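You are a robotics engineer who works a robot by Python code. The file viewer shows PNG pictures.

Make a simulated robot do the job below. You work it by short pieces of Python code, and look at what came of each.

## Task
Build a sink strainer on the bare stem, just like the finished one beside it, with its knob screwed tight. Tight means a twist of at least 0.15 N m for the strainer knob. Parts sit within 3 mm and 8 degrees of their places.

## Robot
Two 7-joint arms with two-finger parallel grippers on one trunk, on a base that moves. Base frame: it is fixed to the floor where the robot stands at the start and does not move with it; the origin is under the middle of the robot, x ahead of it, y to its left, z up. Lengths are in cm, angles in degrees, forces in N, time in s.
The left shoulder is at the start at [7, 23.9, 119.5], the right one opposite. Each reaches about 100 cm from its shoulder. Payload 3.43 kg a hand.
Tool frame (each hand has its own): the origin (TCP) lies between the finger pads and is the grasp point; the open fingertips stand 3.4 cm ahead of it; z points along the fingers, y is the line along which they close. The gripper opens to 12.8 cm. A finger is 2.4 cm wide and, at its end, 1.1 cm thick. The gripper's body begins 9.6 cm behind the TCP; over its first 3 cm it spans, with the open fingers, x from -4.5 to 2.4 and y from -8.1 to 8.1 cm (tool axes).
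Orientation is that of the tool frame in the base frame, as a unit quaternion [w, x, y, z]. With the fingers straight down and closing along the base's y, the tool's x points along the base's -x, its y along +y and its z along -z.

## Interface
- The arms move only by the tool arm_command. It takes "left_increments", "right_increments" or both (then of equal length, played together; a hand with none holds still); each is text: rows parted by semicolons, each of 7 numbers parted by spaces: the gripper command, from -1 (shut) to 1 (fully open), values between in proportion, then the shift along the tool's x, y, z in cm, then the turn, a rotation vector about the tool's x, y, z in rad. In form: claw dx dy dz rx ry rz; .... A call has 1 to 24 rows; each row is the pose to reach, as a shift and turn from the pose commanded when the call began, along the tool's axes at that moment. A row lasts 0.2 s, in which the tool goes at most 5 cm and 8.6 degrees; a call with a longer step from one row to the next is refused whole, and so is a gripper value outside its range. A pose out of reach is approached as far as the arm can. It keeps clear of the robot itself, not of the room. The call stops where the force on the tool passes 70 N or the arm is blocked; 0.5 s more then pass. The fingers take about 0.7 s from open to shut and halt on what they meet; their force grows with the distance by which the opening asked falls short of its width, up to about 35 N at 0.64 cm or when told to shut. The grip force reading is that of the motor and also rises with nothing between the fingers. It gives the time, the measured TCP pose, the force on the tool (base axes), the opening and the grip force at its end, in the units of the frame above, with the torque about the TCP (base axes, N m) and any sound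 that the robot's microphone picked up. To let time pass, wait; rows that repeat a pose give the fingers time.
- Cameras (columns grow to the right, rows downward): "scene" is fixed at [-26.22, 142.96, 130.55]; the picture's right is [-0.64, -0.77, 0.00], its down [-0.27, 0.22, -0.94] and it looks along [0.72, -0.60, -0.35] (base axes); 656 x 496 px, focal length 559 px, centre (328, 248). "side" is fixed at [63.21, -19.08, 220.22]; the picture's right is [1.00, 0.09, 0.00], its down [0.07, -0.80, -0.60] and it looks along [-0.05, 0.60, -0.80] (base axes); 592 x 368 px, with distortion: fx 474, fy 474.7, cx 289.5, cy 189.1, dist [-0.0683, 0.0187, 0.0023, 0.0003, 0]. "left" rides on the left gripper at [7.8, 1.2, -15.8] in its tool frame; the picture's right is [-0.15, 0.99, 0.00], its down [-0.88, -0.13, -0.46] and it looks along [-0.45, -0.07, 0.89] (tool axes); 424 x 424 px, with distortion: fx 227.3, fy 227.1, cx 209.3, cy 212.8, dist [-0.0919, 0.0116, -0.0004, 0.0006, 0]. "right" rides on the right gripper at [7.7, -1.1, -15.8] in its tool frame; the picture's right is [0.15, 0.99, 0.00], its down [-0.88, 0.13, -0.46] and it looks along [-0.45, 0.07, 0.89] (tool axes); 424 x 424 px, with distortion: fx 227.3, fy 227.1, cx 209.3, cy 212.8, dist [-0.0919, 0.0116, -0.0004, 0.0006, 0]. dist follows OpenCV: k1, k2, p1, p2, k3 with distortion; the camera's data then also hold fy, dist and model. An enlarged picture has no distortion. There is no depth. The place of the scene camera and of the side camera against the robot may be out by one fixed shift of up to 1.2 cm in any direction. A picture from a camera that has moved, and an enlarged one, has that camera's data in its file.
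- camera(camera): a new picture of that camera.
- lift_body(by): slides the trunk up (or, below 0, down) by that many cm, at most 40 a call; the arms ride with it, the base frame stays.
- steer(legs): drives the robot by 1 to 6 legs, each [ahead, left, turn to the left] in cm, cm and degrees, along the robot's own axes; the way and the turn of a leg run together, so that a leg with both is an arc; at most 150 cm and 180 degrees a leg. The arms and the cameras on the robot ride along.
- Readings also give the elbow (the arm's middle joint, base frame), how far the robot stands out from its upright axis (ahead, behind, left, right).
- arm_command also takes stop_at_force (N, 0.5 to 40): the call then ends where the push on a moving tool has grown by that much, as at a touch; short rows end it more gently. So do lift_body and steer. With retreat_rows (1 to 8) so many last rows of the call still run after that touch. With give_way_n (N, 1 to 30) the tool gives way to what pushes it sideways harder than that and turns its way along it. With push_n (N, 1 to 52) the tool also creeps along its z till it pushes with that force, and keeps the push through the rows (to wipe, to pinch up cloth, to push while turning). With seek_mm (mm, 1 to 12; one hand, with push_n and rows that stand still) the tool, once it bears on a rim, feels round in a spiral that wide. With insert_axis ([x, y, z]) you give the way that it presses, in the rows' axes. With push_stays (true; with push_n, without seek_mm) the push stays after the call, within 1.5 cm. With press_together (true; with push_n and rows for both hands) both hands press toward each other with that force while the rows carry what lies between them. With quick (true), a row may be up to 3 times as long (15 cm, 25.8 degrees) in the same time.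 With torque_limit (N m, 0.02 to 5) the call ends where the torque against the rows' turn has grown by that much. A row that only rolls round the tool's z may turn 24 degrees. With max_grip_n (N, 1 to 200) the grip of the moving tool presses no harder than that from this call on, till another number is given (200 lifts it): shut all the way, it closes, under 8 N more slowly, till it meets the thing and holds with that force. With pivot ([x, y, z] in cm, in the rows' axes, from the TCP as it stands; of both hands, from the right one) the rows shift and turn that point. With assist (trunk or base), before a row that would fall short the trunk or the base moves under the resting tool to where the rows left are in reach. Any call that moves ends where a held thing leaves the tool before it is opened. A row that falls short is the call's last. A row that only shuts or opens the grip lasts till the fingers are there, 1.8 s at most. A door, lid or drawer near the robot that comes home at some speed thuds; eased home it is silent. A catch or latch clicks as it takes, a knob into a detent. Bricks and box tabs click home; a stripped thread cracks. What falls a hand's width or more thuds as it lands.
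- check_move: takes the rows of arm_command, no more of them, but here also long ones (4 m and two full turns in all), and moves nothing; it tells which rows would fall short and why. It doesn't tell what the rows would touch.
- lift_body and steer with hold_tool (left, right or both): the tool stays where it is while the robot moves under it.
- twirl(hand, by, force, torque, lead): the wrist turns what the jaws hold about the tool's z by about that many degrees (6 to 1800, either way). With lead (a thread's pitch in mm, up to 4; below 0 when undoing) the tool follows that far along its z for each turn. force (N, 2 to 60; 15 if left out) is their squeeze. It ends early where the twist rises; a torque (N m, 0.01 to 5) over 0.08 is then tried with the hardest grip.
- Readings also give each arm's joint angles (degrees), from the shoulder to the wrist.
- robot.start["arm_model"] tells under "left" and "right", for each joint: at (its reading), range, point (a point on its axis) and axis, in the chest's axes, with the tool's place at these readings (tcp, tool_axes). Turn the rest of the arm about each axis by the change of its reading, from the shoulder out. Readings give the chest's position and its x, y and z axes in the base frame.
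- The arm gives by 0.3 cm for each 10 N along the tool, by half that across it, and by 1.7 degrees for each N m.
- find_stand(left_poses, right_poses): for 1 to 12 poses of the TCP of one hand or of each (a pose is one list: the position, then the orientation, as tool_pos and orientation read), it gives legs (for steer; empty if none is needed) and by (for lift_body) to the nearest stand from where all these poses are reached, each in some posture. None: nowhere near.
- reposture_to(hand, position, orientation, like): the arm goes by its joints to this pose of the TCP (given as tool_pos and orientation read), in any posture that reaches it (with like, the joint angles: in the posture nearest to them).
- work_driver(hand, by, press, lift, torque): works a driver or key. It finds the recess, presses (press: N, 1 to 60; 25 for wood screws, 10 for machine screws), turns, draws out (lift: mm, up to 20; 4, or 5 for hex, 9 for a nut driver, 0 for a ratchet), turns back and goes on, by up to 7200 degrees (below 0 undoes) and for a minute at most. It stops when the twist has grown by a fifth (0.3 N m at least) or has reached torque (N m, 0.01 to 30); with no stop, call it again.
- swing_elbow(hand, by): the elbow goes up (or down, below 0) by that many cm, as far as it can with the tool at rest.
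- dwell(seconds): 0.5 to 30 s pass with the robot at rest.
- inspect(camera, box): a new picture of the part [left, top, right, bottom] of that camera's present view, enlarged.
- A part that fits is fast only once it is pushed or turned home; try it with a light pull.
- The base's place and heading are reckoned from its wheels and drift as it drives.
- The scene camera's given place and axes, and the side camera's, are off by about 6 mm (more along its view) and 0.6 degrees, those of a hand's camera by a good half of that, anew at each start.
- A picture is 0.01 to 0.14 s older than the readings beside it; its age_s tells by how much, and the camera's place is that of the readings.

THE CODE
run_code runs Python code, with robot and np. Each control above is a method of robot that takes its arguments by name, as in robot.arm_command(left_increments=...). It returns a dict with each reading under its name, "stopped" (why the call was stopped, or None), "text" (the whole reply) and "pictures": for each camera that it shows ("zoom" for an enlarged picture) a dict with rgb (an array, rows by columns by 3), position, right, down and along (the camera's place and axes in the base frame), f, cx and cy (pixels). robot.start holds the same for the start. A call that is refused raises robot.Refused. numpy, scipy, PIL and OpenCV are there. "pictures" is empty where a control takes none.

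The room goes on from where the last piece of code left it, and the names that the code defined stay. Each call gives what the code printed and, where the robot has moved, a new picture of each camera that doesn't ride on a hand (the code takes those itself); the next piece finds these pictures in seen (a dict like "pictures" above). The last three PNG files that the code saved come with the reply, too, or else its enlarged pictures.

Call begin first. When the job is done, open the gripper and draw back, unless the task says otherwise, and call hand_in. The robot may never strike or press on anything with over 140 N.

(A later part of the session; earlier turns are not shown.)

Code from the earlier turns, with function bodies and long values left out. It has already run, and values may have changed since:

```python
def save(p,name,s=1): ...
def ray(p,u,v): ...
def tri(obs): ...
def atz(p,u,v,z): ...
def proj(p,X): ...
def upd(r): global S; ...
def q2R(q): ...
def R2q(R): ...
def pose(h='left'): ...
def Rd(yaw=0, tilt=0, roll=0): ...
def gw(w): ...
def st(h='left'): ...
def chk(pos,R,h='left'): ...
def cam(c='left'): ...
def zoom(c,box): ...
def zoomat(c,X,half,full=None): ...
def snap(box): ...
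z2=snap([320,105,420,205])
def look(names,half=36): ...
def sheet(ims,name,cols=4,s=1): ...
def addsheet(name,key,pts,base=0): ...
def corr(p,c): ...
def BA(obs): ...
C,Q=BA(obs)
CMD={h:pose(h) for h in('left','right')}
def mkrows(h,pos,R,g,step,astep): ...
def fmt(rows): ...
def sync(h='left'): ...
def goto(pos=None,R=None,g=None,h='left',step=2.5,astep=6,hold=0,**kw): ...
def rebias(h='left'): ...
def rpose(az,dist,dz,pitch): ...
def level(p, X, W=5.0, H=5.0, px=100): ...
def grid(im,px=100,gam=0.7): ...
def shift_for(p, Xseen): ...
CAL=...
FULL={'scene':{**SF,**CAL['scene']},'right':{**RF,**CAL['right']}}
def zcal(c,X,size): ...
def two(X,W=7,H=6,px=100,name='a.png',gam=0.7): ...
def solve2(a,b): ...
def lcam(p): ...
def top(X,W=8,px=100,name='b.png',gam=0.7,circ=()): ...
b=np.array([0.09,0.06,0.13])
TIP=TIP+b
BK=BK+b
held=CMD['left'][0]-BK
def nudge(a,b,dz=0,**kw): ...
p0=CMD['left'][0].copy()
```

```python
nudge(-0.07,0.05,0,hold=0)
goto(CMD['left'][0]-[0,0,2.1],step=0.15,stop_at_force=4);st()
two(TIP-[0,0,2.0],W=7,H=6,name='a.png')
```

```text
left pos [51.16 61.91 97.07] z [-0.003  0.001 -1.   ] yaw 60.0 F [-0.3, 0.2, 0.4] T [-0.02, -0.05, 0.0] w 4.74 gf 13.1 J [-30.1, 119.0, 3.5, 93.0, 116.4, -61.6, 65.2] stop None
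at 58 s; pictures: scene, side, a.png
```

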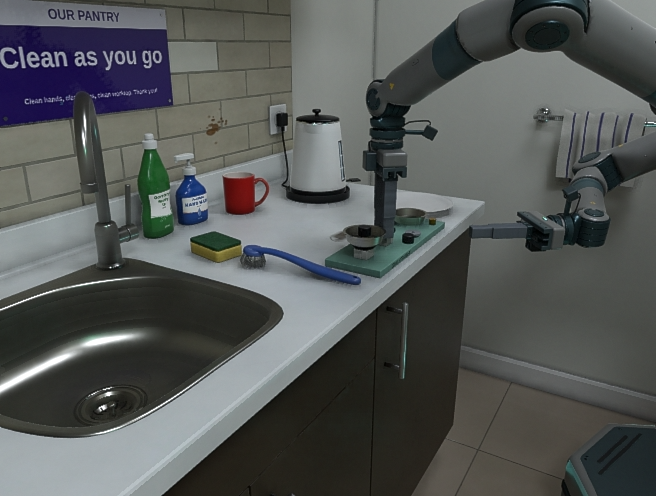

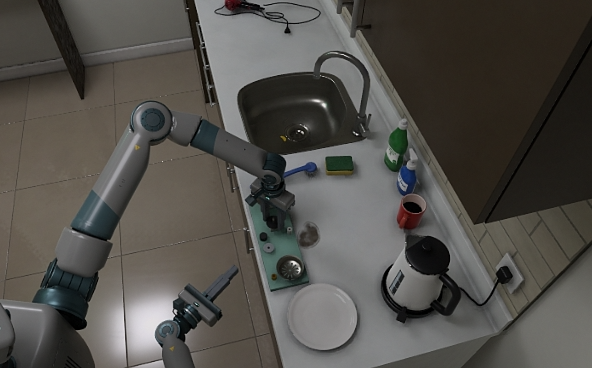

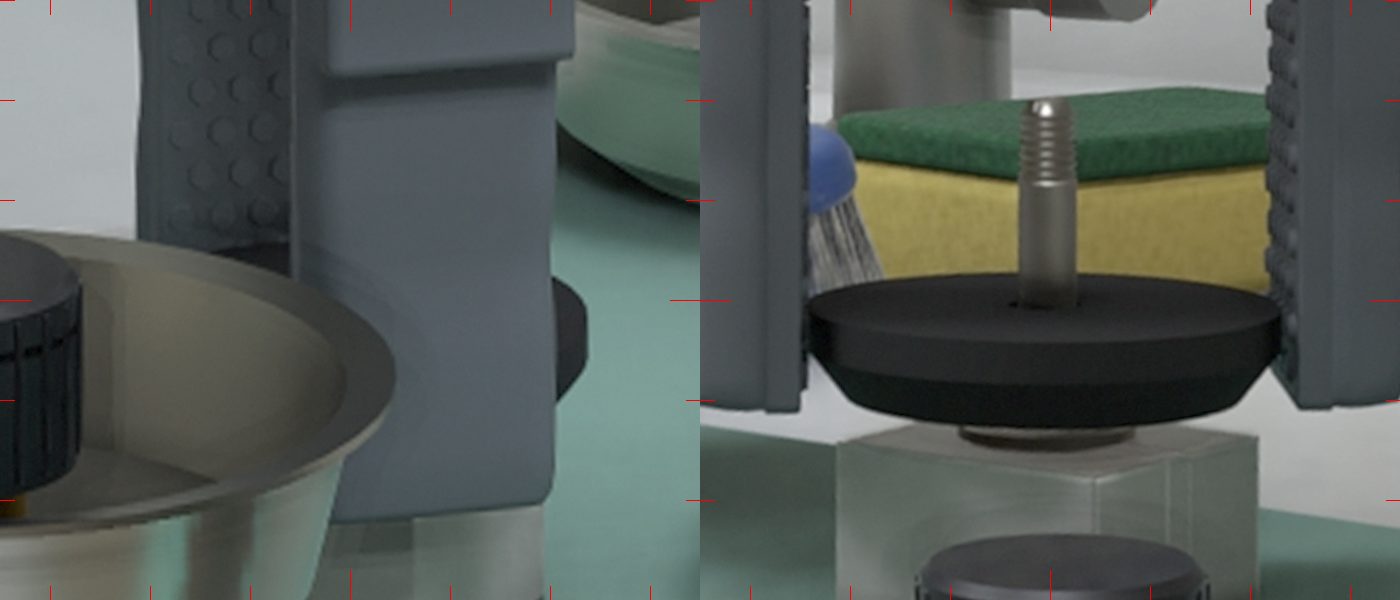

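```python
goto(CMD['left'][0]-[0,0,0.2],step=0.07,hold=1,stop_at_force=4);st()
goto(g=gw(5.8),hold=3);st()
goto([*CMD['left'][0][:2],103.0],step=1.0);st()
two(TIP-[0,0,2.0],W=7,H=6,name='c.png')
BS=np.array([57.9,46.9,93.6])
goto([BS[0],BS[1],103],Rd(30),g=1,hold=2);st()
two(BS,W=11,H=6,px=64,name='a.png');top(BS,W=16,px=55,circ=(4.2,))
```

```text
left pos [51.03 62.08 96.93] z [-0.002  0.003 -1.   ] yaw 60.0 F [-0.6, 0.0, 0.4] T [-0.03, -0.01, 0.01] w 4.74 gf 13.1 J [-30.2, 119.5, 2.7, 93.1, 117.0, -60.6, 64.9] stop None
left pos [51.02 62.13 96.94] z [-0.003  0.001 -1.   ] yaw 60.0 F [-0.6, -0.9, -0.3] T [0.0, 0.02, 0.01] w 5.81 gf 0.0 J [-30.2, 119.4, 2.8, 93.0, 117.0, -60.7, 64.8] stop None
left pos [ 51.03  62.04 102.9 ] z [-0.003  0.001 -1.   ] yaw 60.0 F [1.0, 0.5, -0.1] T [-0.01, 0.0, -0.01] w 5.81 gf 0.1 J [-23.5, 120.8, 2.5, 92.2, 119.2, -67.4, 63.7] stop None
left pos [ 57.66  46.94 102.95] z [ 0.007  0.004 -1.   ] yaw 30.0 F [0.7, -1.2, 1.2] T [-0.03, 0.02, 0.0] w 12.79 gf 0.1 J [-38.1, 131.8, 19.7, 98.0, 120.9, -62.9, 51.7] stop None
at 63 s; pictures: scene, side, c.png, a.png, b.png
```

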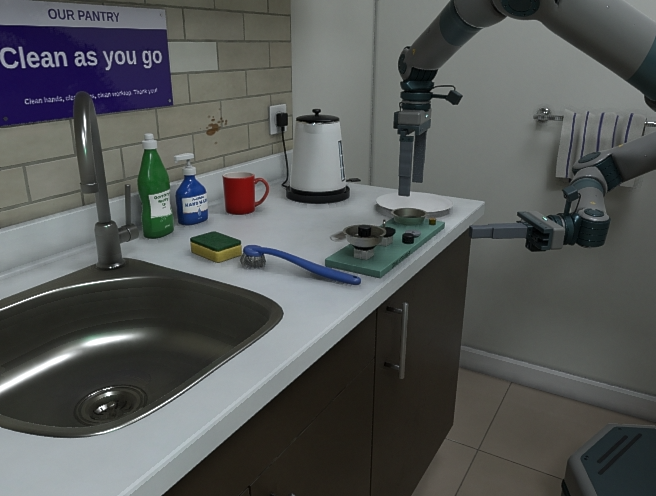

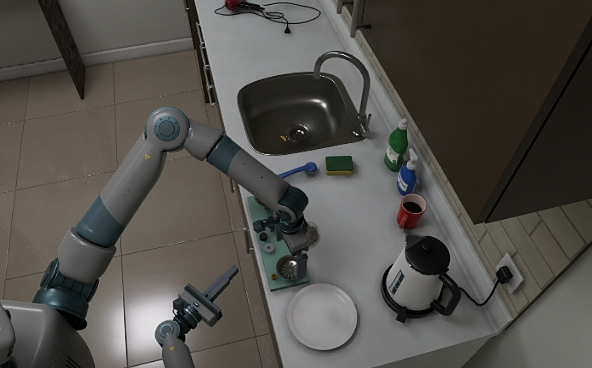

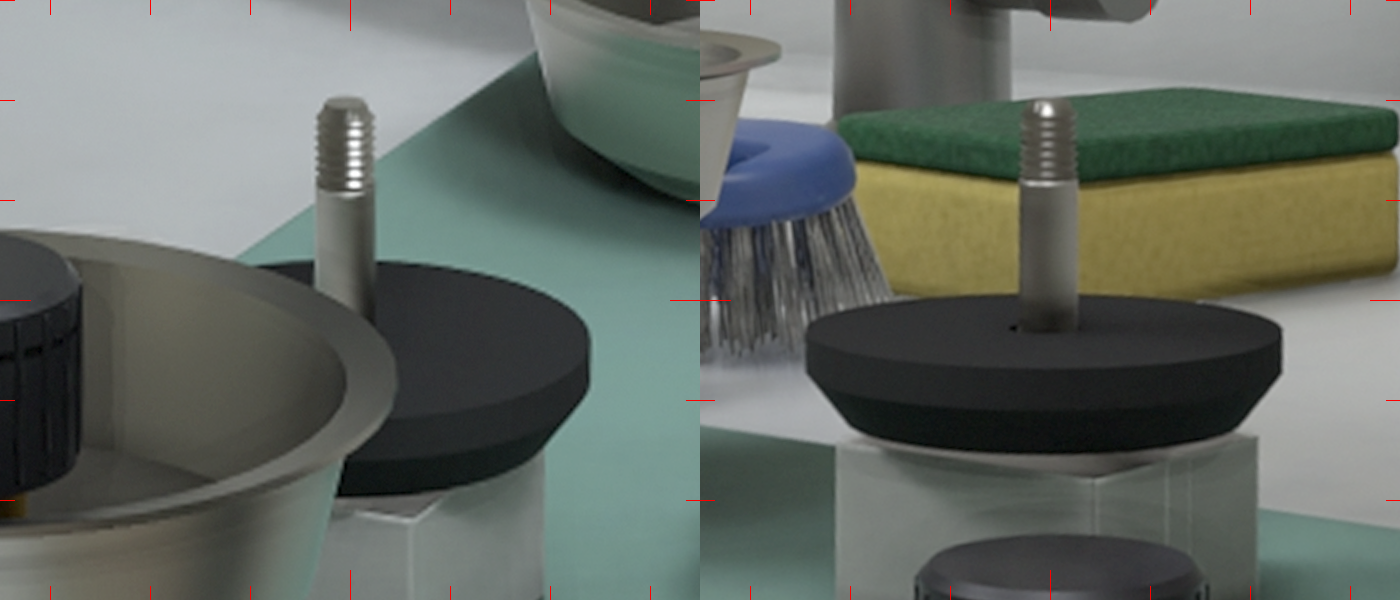

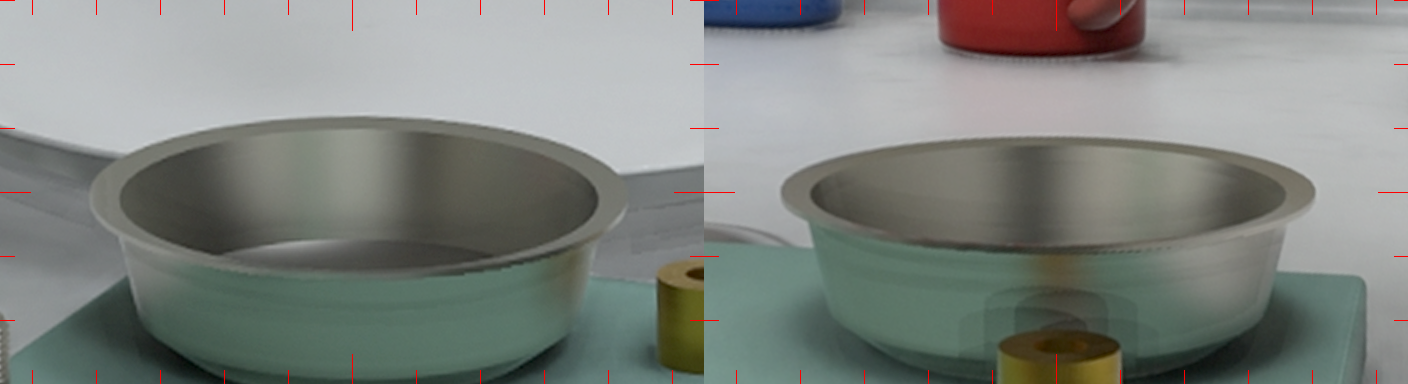

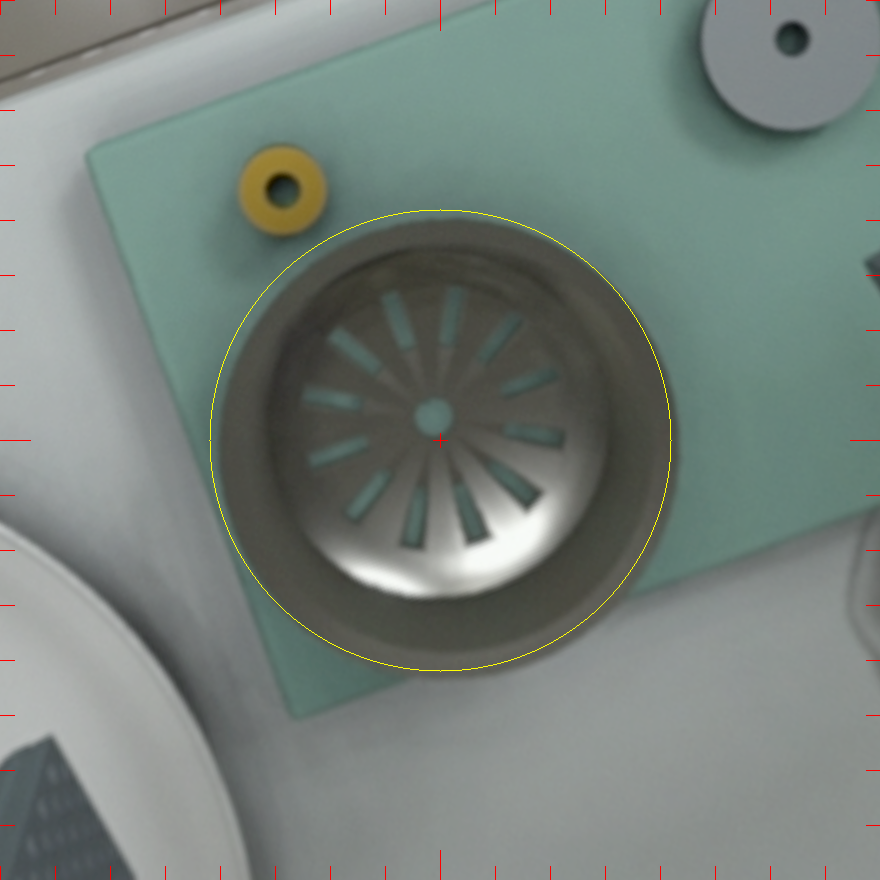

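```python
BS=np.array([57.85,46.92,93.57])
goto([BS[0],BS[1],99.0],Rd(70),g=gw(9.8),step=1.2,hold=1);st()
goto([BS[0],BS[1],95.9],step=0.4,hold=1,stop_at_force=4);st()
two(BS,W=14,H=7,px=52,name='a.png');top(BS,W=14,px=60,circ=(4.2,))
```

```text
left pos [57.91 47.01 98.78] z [ 0.001  0.006 -1.   ] yaw 70.0 F [-0.2, -0.4, -0.1] T [0.0, 0.0, 0.0] w 9.94 gf 0.0 J [-40.9, 135.0, 14.4, 98.5, 123.1, -54.9, 90.2] stop None
left pos [57.82 46.89 95.69] z [-0.004  0.002 -1.   ] yaw 70.0 F [0.5, 0.3, -0.2] T [-0.03, -0.03, -0.01] w 9.78 gf 0.1 J [-44.2, 134.9, 14.3, 98.7, 121.7, -51.7, 91.1] stop None
at 68 s; pictures: scene, side, a.png, b.png
```

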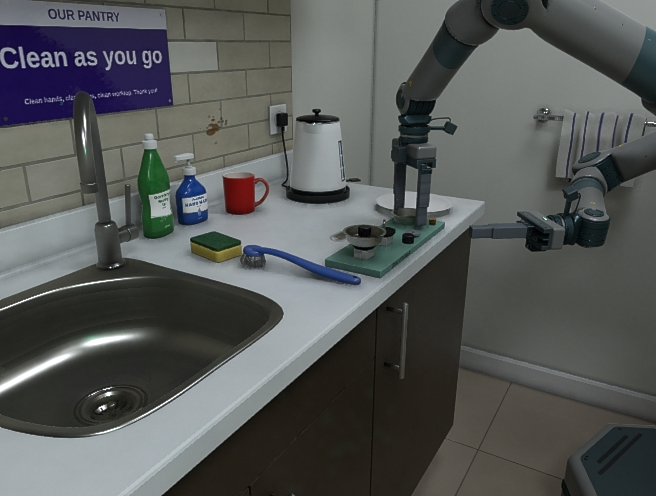

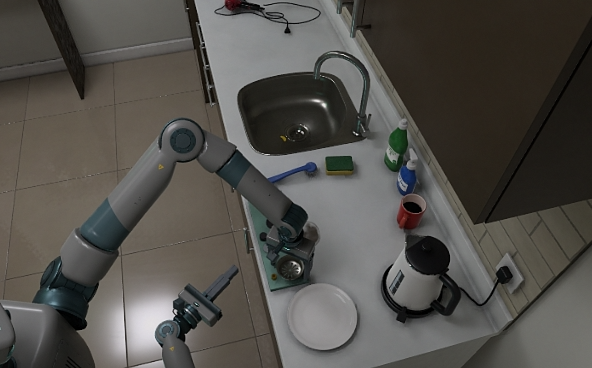

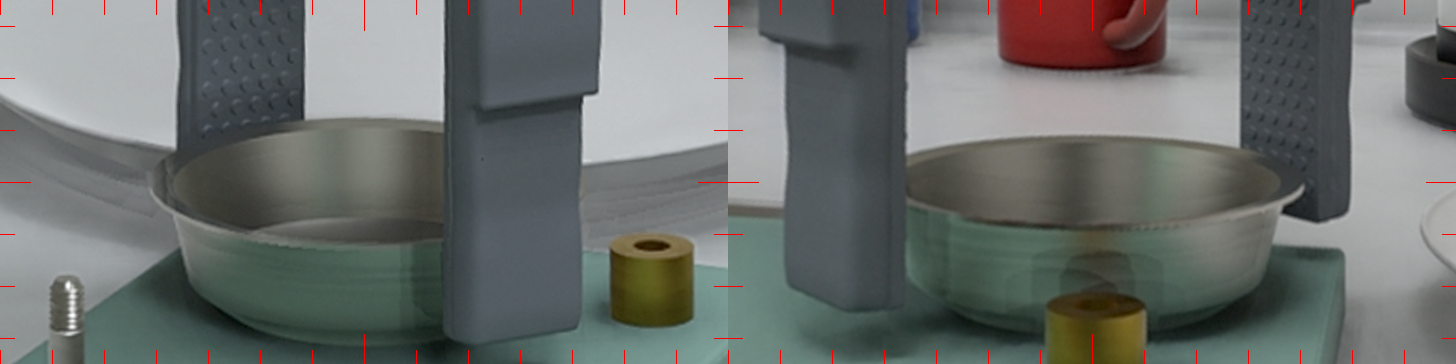

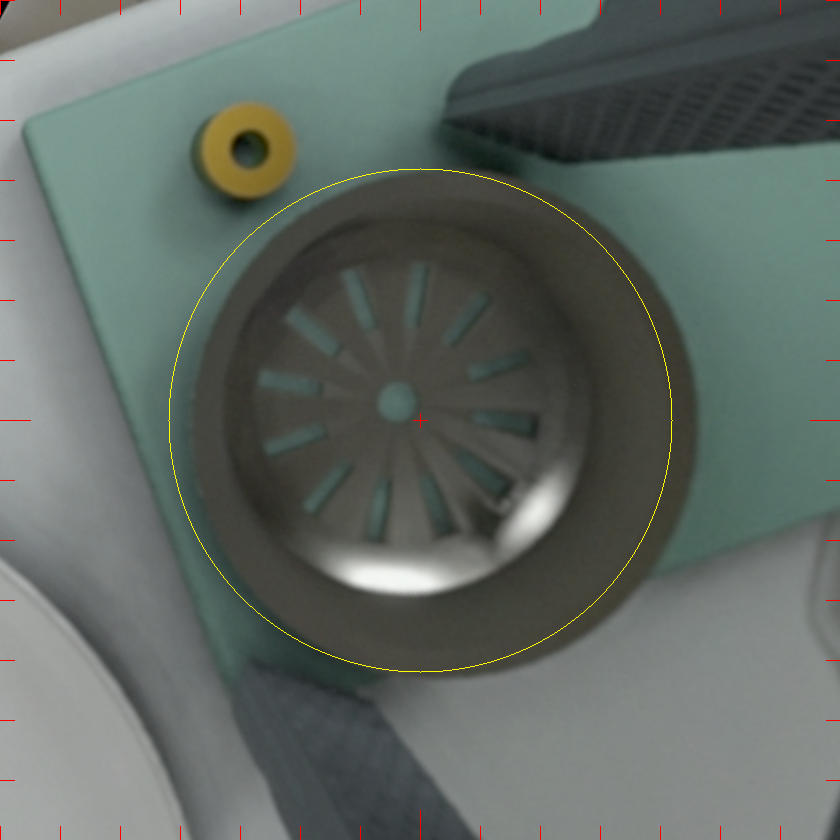

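```python
goto(CMD['left'][0]+[0.04,0.13,0],hold=1)
goto(g=gw(8.9),hold=2)
goto(g=-1,hold=5,max_grip_n=18);st()
zb=CMD['left'][0][2]
goto(CMD['left'][0]+[0,0,2.0],step=0.4,hold=1);st()
two(BS+[0,0,1.5],W=12,H=7,px=58,name='a.png');top([*CMD['left'][0][:2],BS[2]+2],W=12,px=70,circ=(4.2,))
```

```text
left pos [57.84 46.97 95.78] z [-0.002  0.003 -1.   ] yaw 70.0 F [0.2, -0.5, 0.6] T [0.03, -0.01, 0.01] w 7.83 gf 16.5 J [-44.3, 134.8, 14.4, 98.5, 121.7, -51.9, 90.9] stop None
left pos [57.73 46.99 97.81] z [-0.002  0.003 -1.   ] yaw 70.0 F [-0.2, -0.1, -0.5] T [0.01, 0.0, -0.03] w 7.83 gf 17.0 J [-42.1, 134.7, 14.6, 98.4, 122.6, -54.2, 90.4] stop None
at 74 s; pictures: scene, side, a.png, b.png
```

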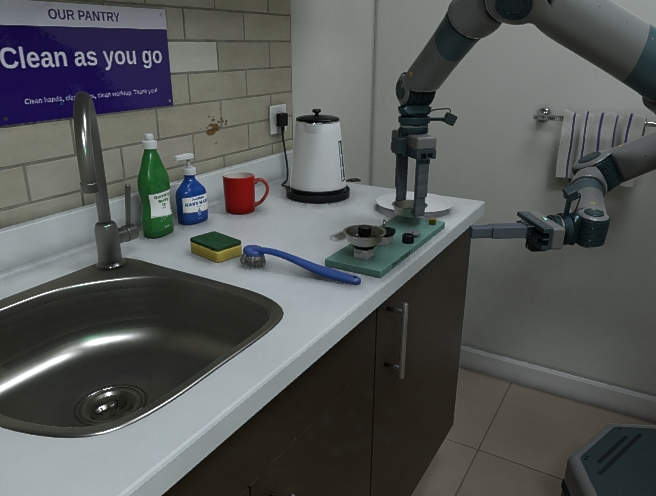

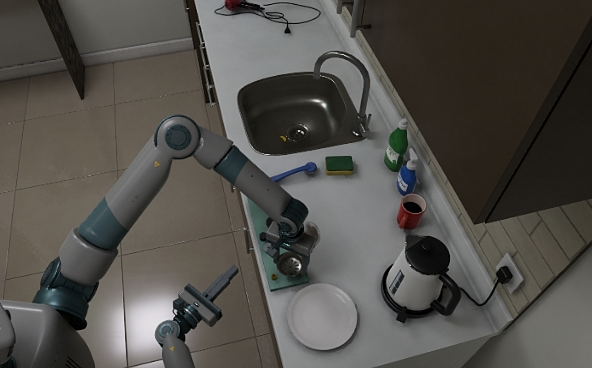

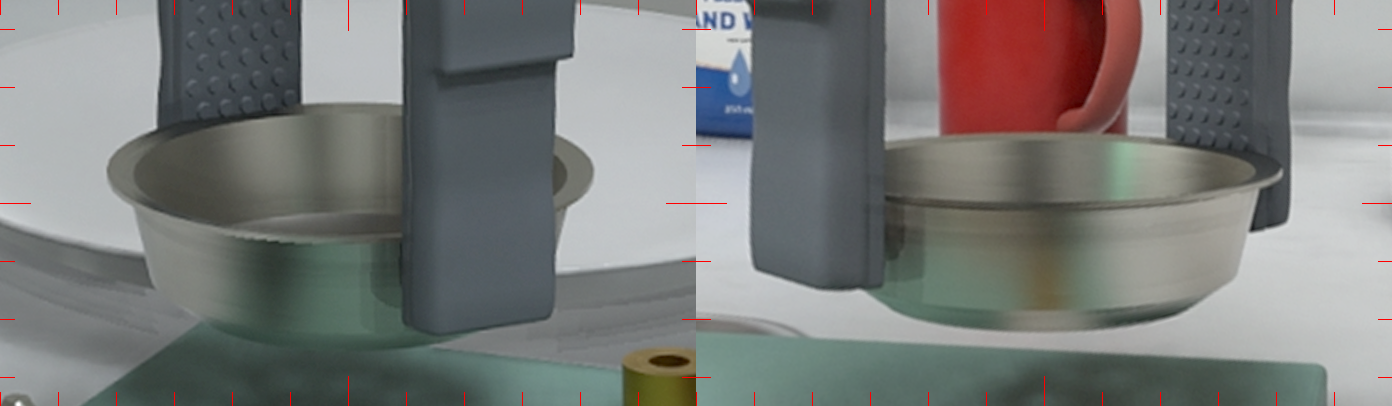

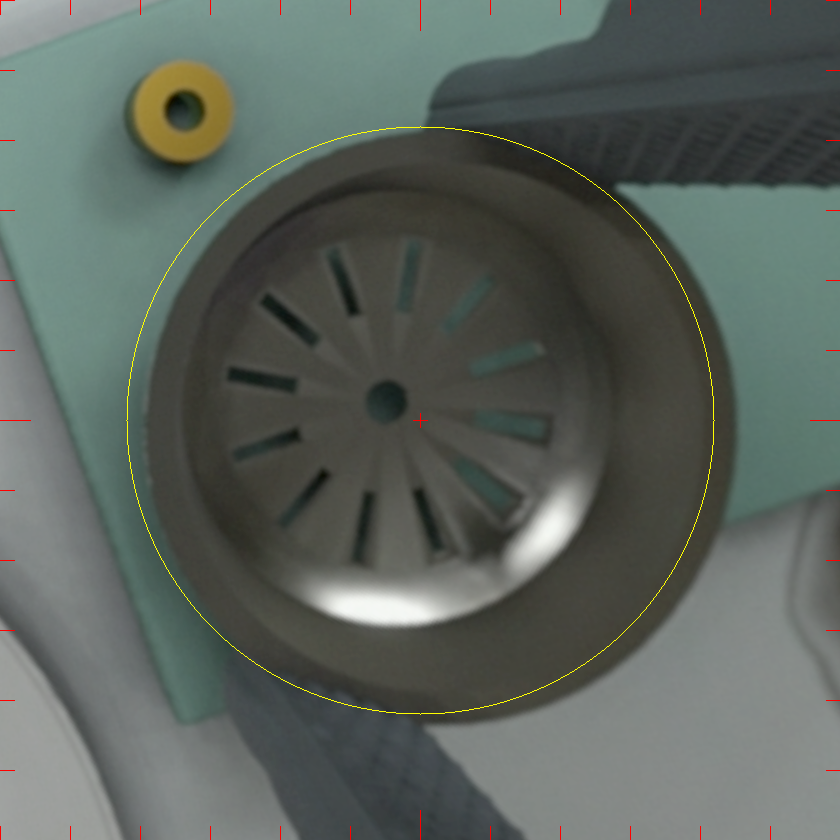

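```python
goto([*CMD['left'][0][:2],102.3],step=1.0)
goto([51.08,61.92,102.3],step=1.2,hold=2);st()
two(TIP+[0,0,1.0],W=11,H=7,px=70,name='a.png');top(TIP+[0,0,1.2],W=5,px=160)
```

```text
left pos [ 50.86  61.82 102.16] z [-0.002  0.003 -1.   ] yaw 70.0 F [0.6, 0.0, -0.7] T [0.03, 0.02, 0.0] w 7.83 gf 17.0 J [-24.6, 120.0, 3.3, 92.7, 117.9, -67.0, 74.5] stop None
at 79 s; pictures: scene, side, a.png, b.png
```

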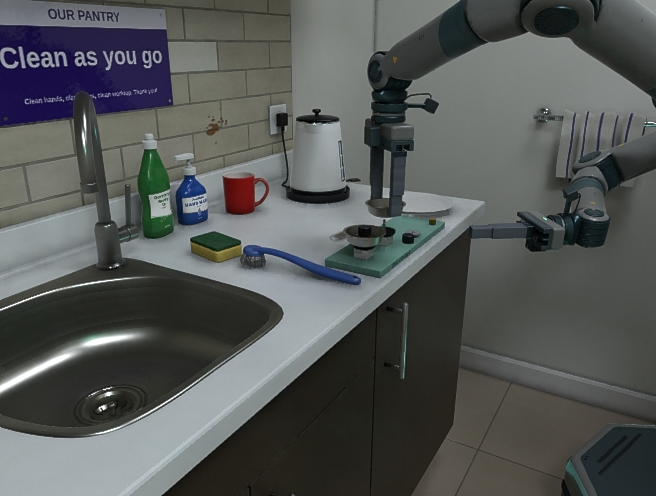

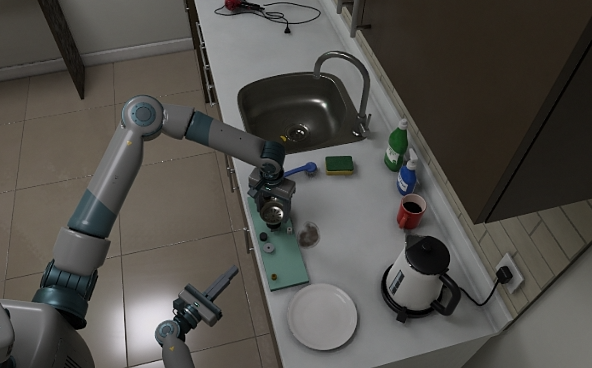

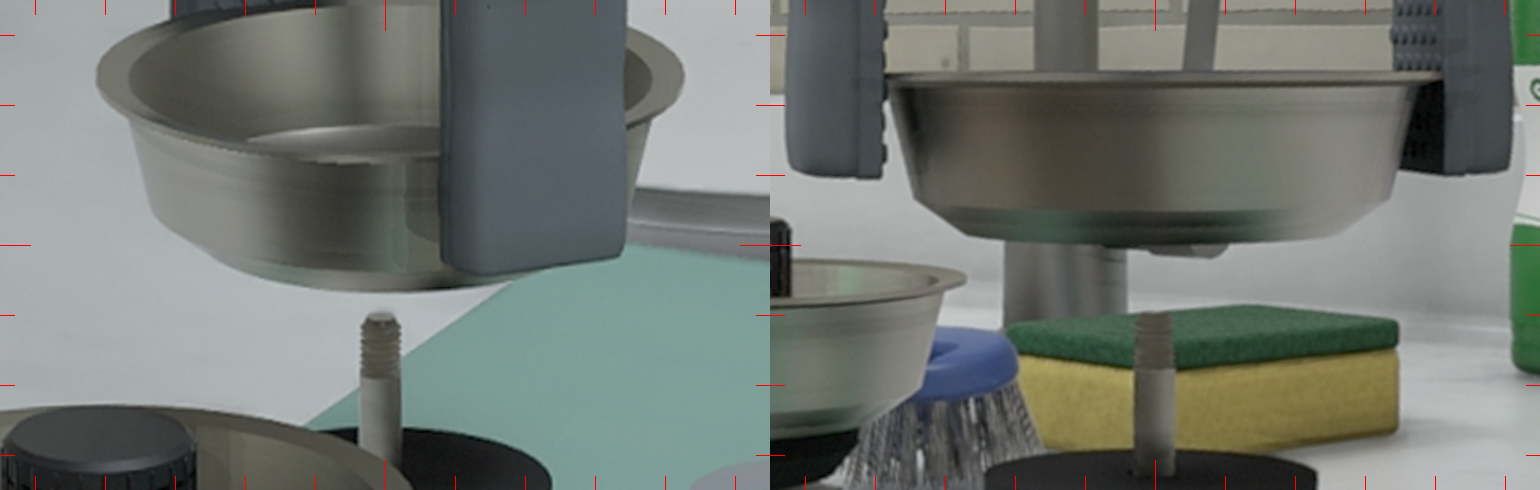

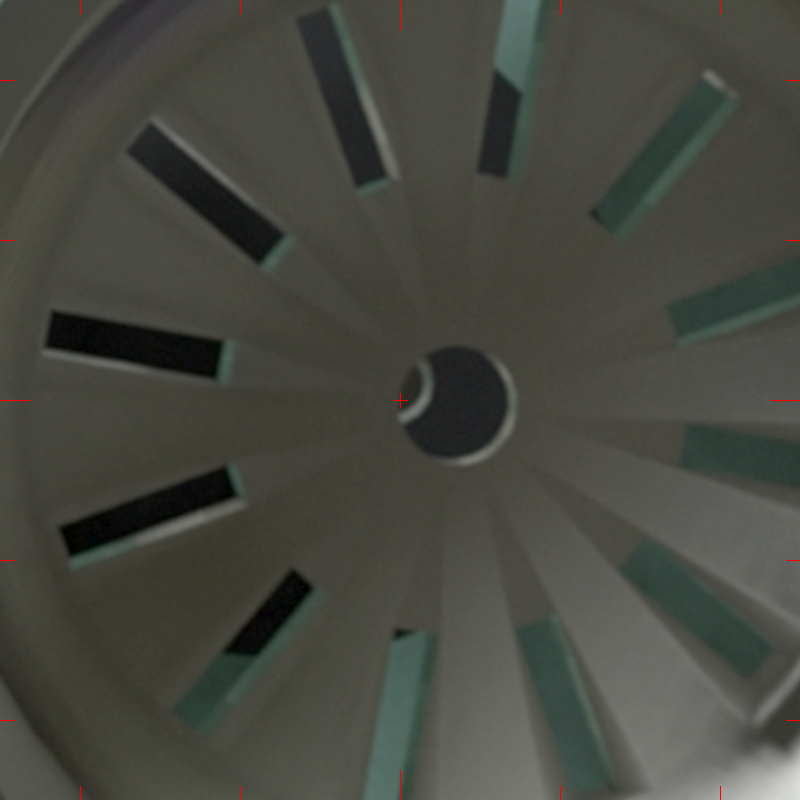

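```python
nudge(-0.13,0.03,-0.9);st()
two(TIP+[0,0,0.5],W=11,H=7,px=70,name='a.png');top(TIP+[0,0,0.25],W=3,px=200)
```

```text
left pos [ 51.19  62.05 101.46] z [-0.002  0.003 -1.   ] yaw 70.0 F [0.9, 0.1, -0.2] T [0.03, 0.01, -0.01] w 7.83 gf 16.3 J [-25.8, 119.8, 3.7, 92.5, 117.7, -66.2, 74.4] stop None
at 80 s; pictures: scene, side, a.png, b.png
```

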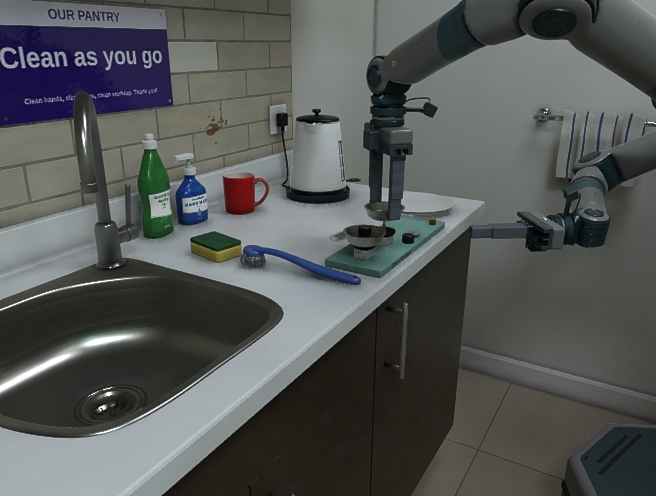

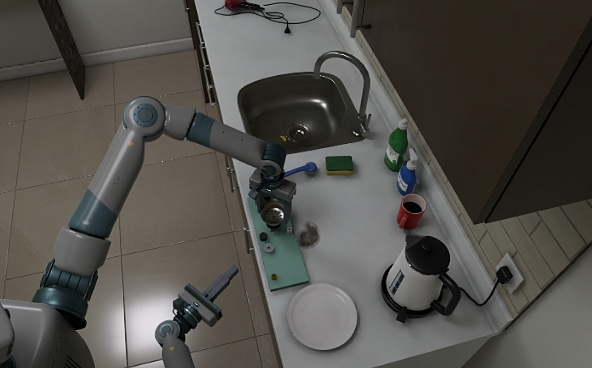

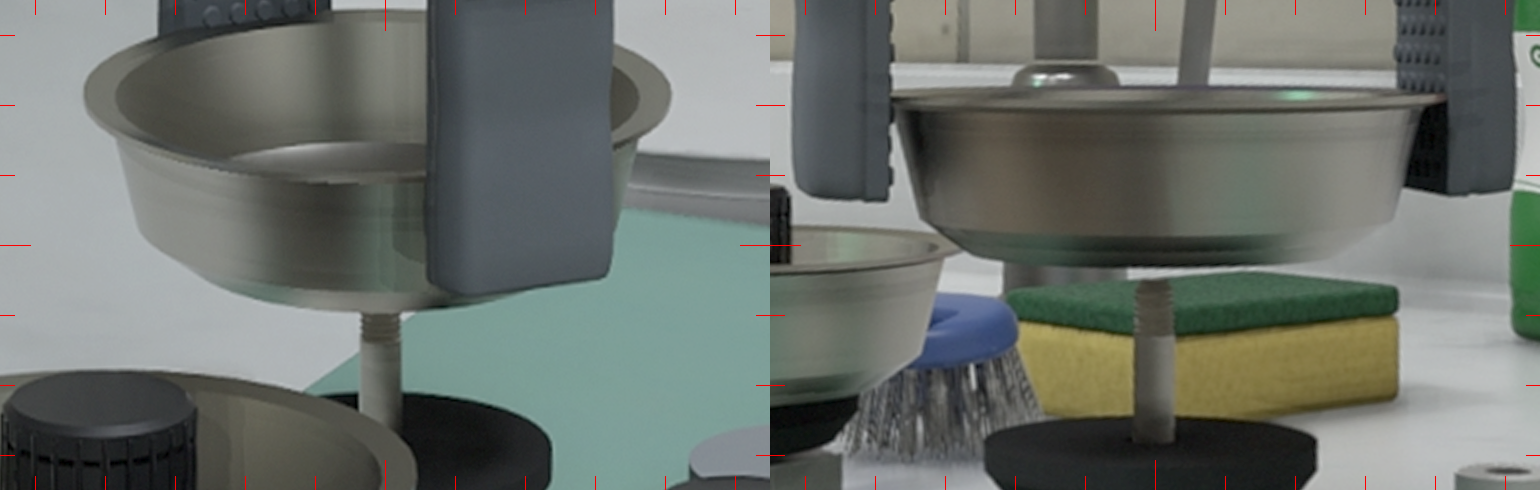

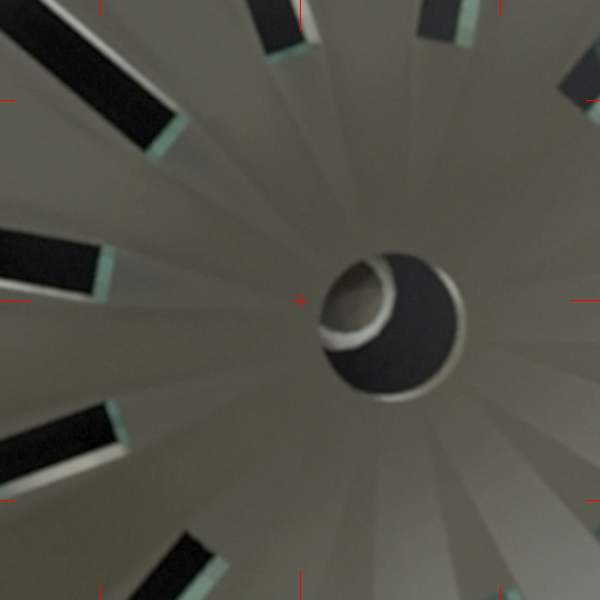

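```python
goto(CMD['left'][0]+[-0.06,-0.05,-0.2],step=0.1,hold=1)
top(TIP+[0,0,0.1],W=3,px=200,name='c.png')
goto(CMD['left'][0]+[0,0,-0.8],step=0.08,stop_at_force=3);st()
two(TIP+[0,0,0.0],W=11,H=7,px=70,name='a.png');top(TIP+[0,0,-0.5],W=3,px=200)
```

```text
left pos [ 51.07  62.05 100.32] z [-0.002  0.003 -1.   ] yaw 70.0 F [0.2, -0.3, 0.1] T [-0.01, -0.01, 0.02] w 7.83 gf 17.0 J [-26.8, 119.5, 3.7, 92.7, 117.2, -65.2, 74.8] stop None
at 84 s; pictures: scene, side, c.png, a.png, b.png
```

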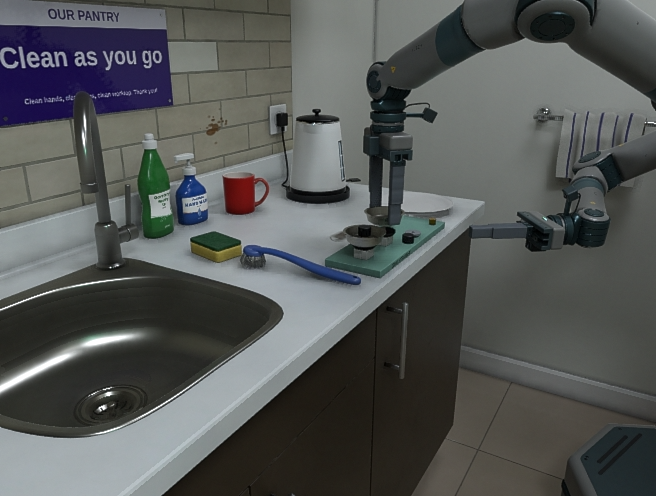

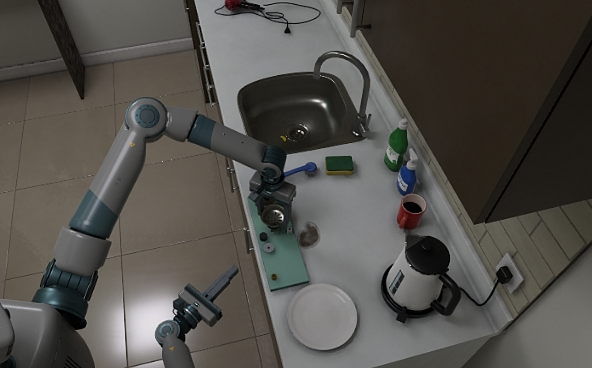

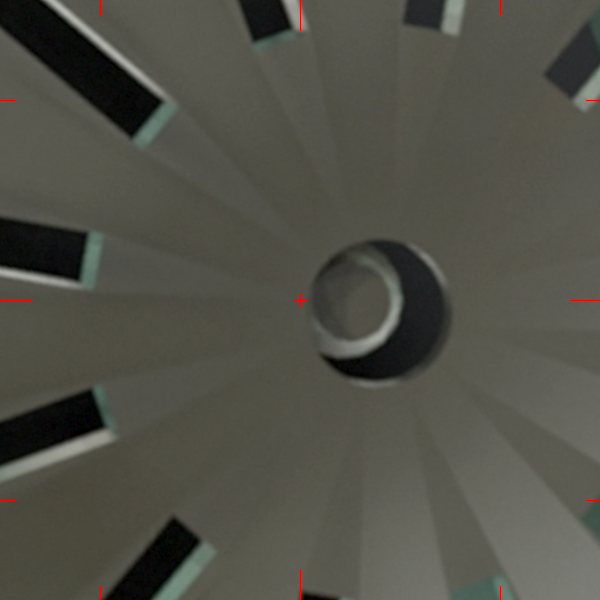

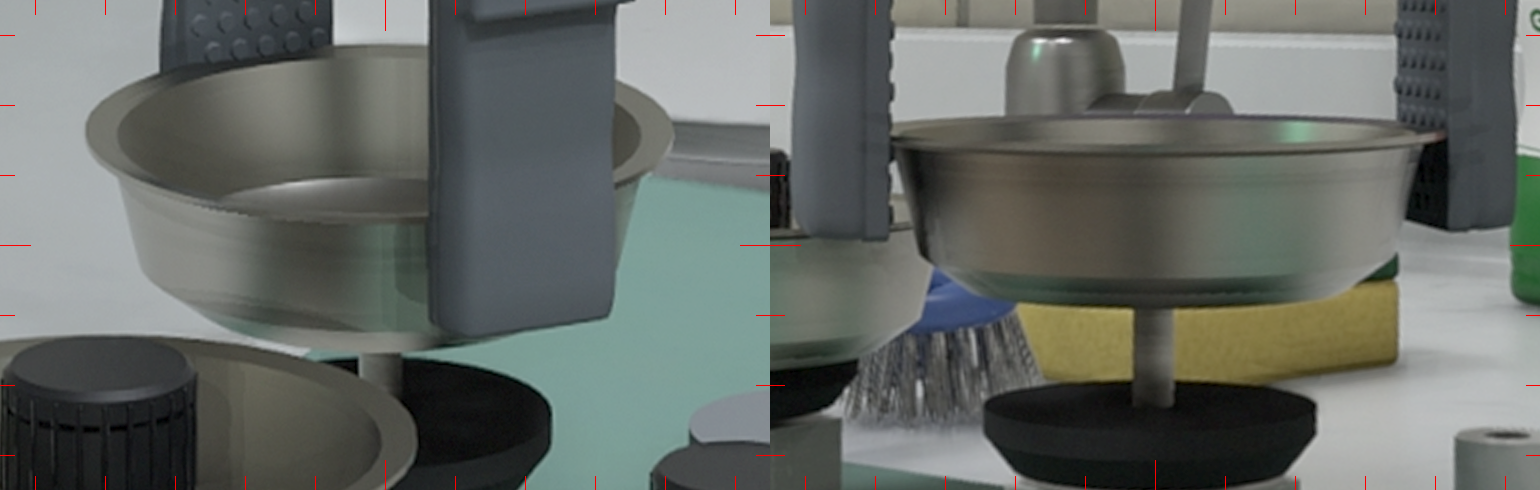

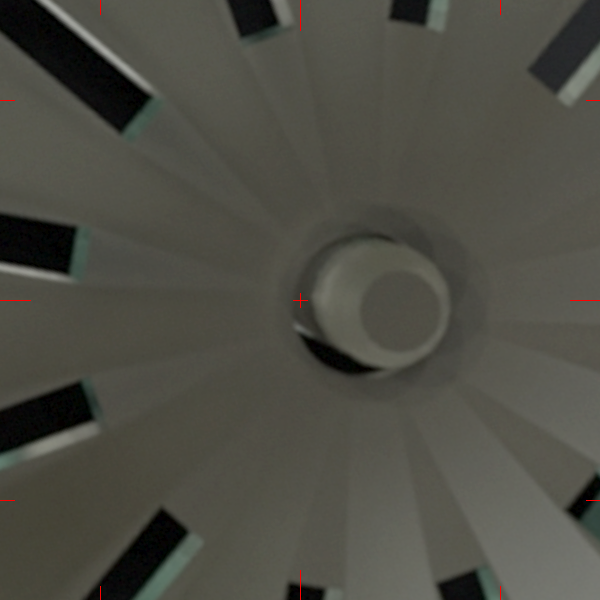

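```python
zc=corr(z2,C)
for a,b_ in [((329,352),(336,272)),((380,357),(424,278)),((276,377),(243,315)),((219,467),(142,481)),((228,511),(160,554)),((259,539),(217,603)),((305,545),(296,607))]:
    d=atz(zc,b_[0]/2,b_[1]/2,94.8)-atz(zc,a[0]/2,a[1]/2,94.8);print(round(np.degrees(np.arctan2(d[1],d[0]))%30,1),end=' ')
print()
goto(CMD['left'][0]+[-0.02,0.03,-1.5],step=0.12,stop_at_force=3);st()
two(TIP+[0,0,-1.0],W=11,H=7,px=70,name='a.png')
```

```text
21.5 25.1 19.1 19.8 17.0 19.7 18.3 
left pos [51.1  62.   98.76] z [-0.002  0.003 -1.   ] yaw 70.0 F [-0.9, -0.6, -0.1] T [0.0, -0.01, -0.02] w 7.83 gf 17.4 J [-28.6, 119.0, 3.9, 92.9, 116.4, -63.6, 75.1] stop None
at 87 s; pictures: scene, side, a.png
```

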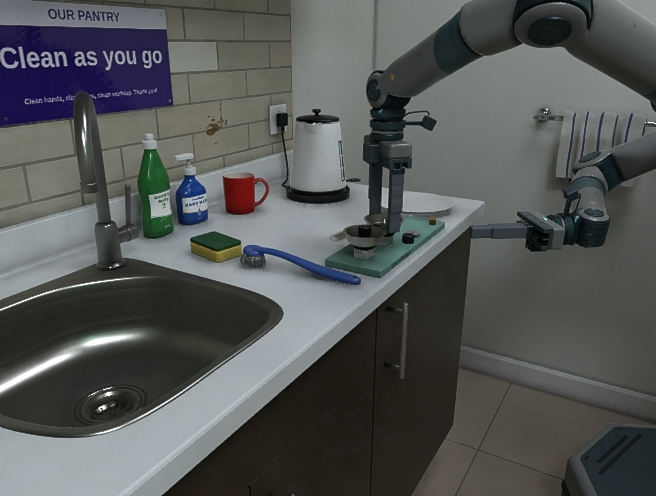

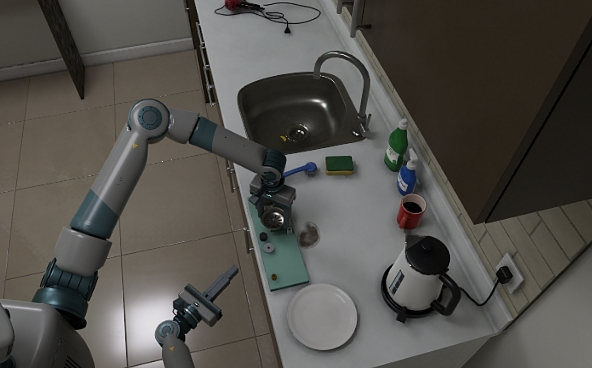

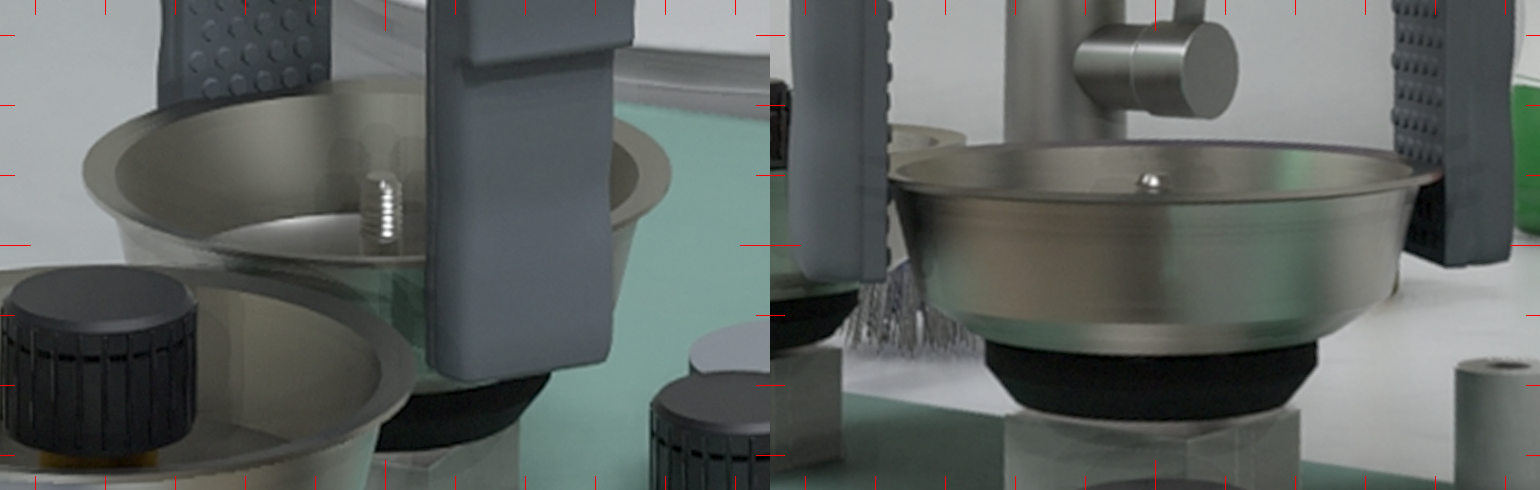

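```python
goto(CMD['left'][0]+[0,0,-0.15],step=0.05,hold=1,stop_at_force=3);st()
goto(g=gw(9.3),hold=3);st()
goto([*CMD['left'][0][:2],103.0],step=0.8);st()
two(TIP+[0,0,-1.0],W=11,H=7,px=70,name='c.png')
BR=np.array([53.2,43.95,92.85])
goto([BR[0],BR[1],103],Rd(60),g=gw(3.4))
goto([BR[0],BR[1],98],hold=2,step=1.2);st()
two(BR,W=7,H=6,px=100,name='a.png');top(BR,W=6,px=120,circ=(0.8,))
```

```text
left pos [51.05 62.05 98.77] z [-0.002  0.003 -1.   ] yaw 70.0 F [-0.9, 0.6, 0.1] T [0.03, 0.0, 0.0] w 7.83 gf 17.3 J [-28.5, 118.9, 3.8, 93.1, 116.2, -63.4, 75.3] stop None
left pos [51.11 61.99 98.74] z [-0.004  0.002 -1.   ] yaw 70.0 F [0.6, 0.2, -0.7] T [0.0, 0.01, 0.01] w 9.32 gf 0.2 J [-28.6, 118.9, 3.9, 93.1, 116.3, -63.4, 75.3] stop None
left pos [ 51.01  61.86 102.94] z [-0.004  0.002 -1.   ] yaw 70.0 F [0.1, 0.8, -0.7] T [0.01, -0.02, 0.0] w 9.32 gf 0.0 J [-24.2, 119.9, 3.9, 92.2, 118.1, -68.2, 74.2] stop None
left pos [53.1  43.94 97.91] z [-0.     0.004 -1.   ] yaw 60.2 F [0.4, 0.9, -0.3] T [0.01, 0.0, 0.0] w 3.43 gf 0.0 J [-37.1, 133.1, 13.2, 109.9, 116.3, -52.4, 90.5] stop None
at 95 s; pictures: scene, side, c.png, a.png, b.png
```

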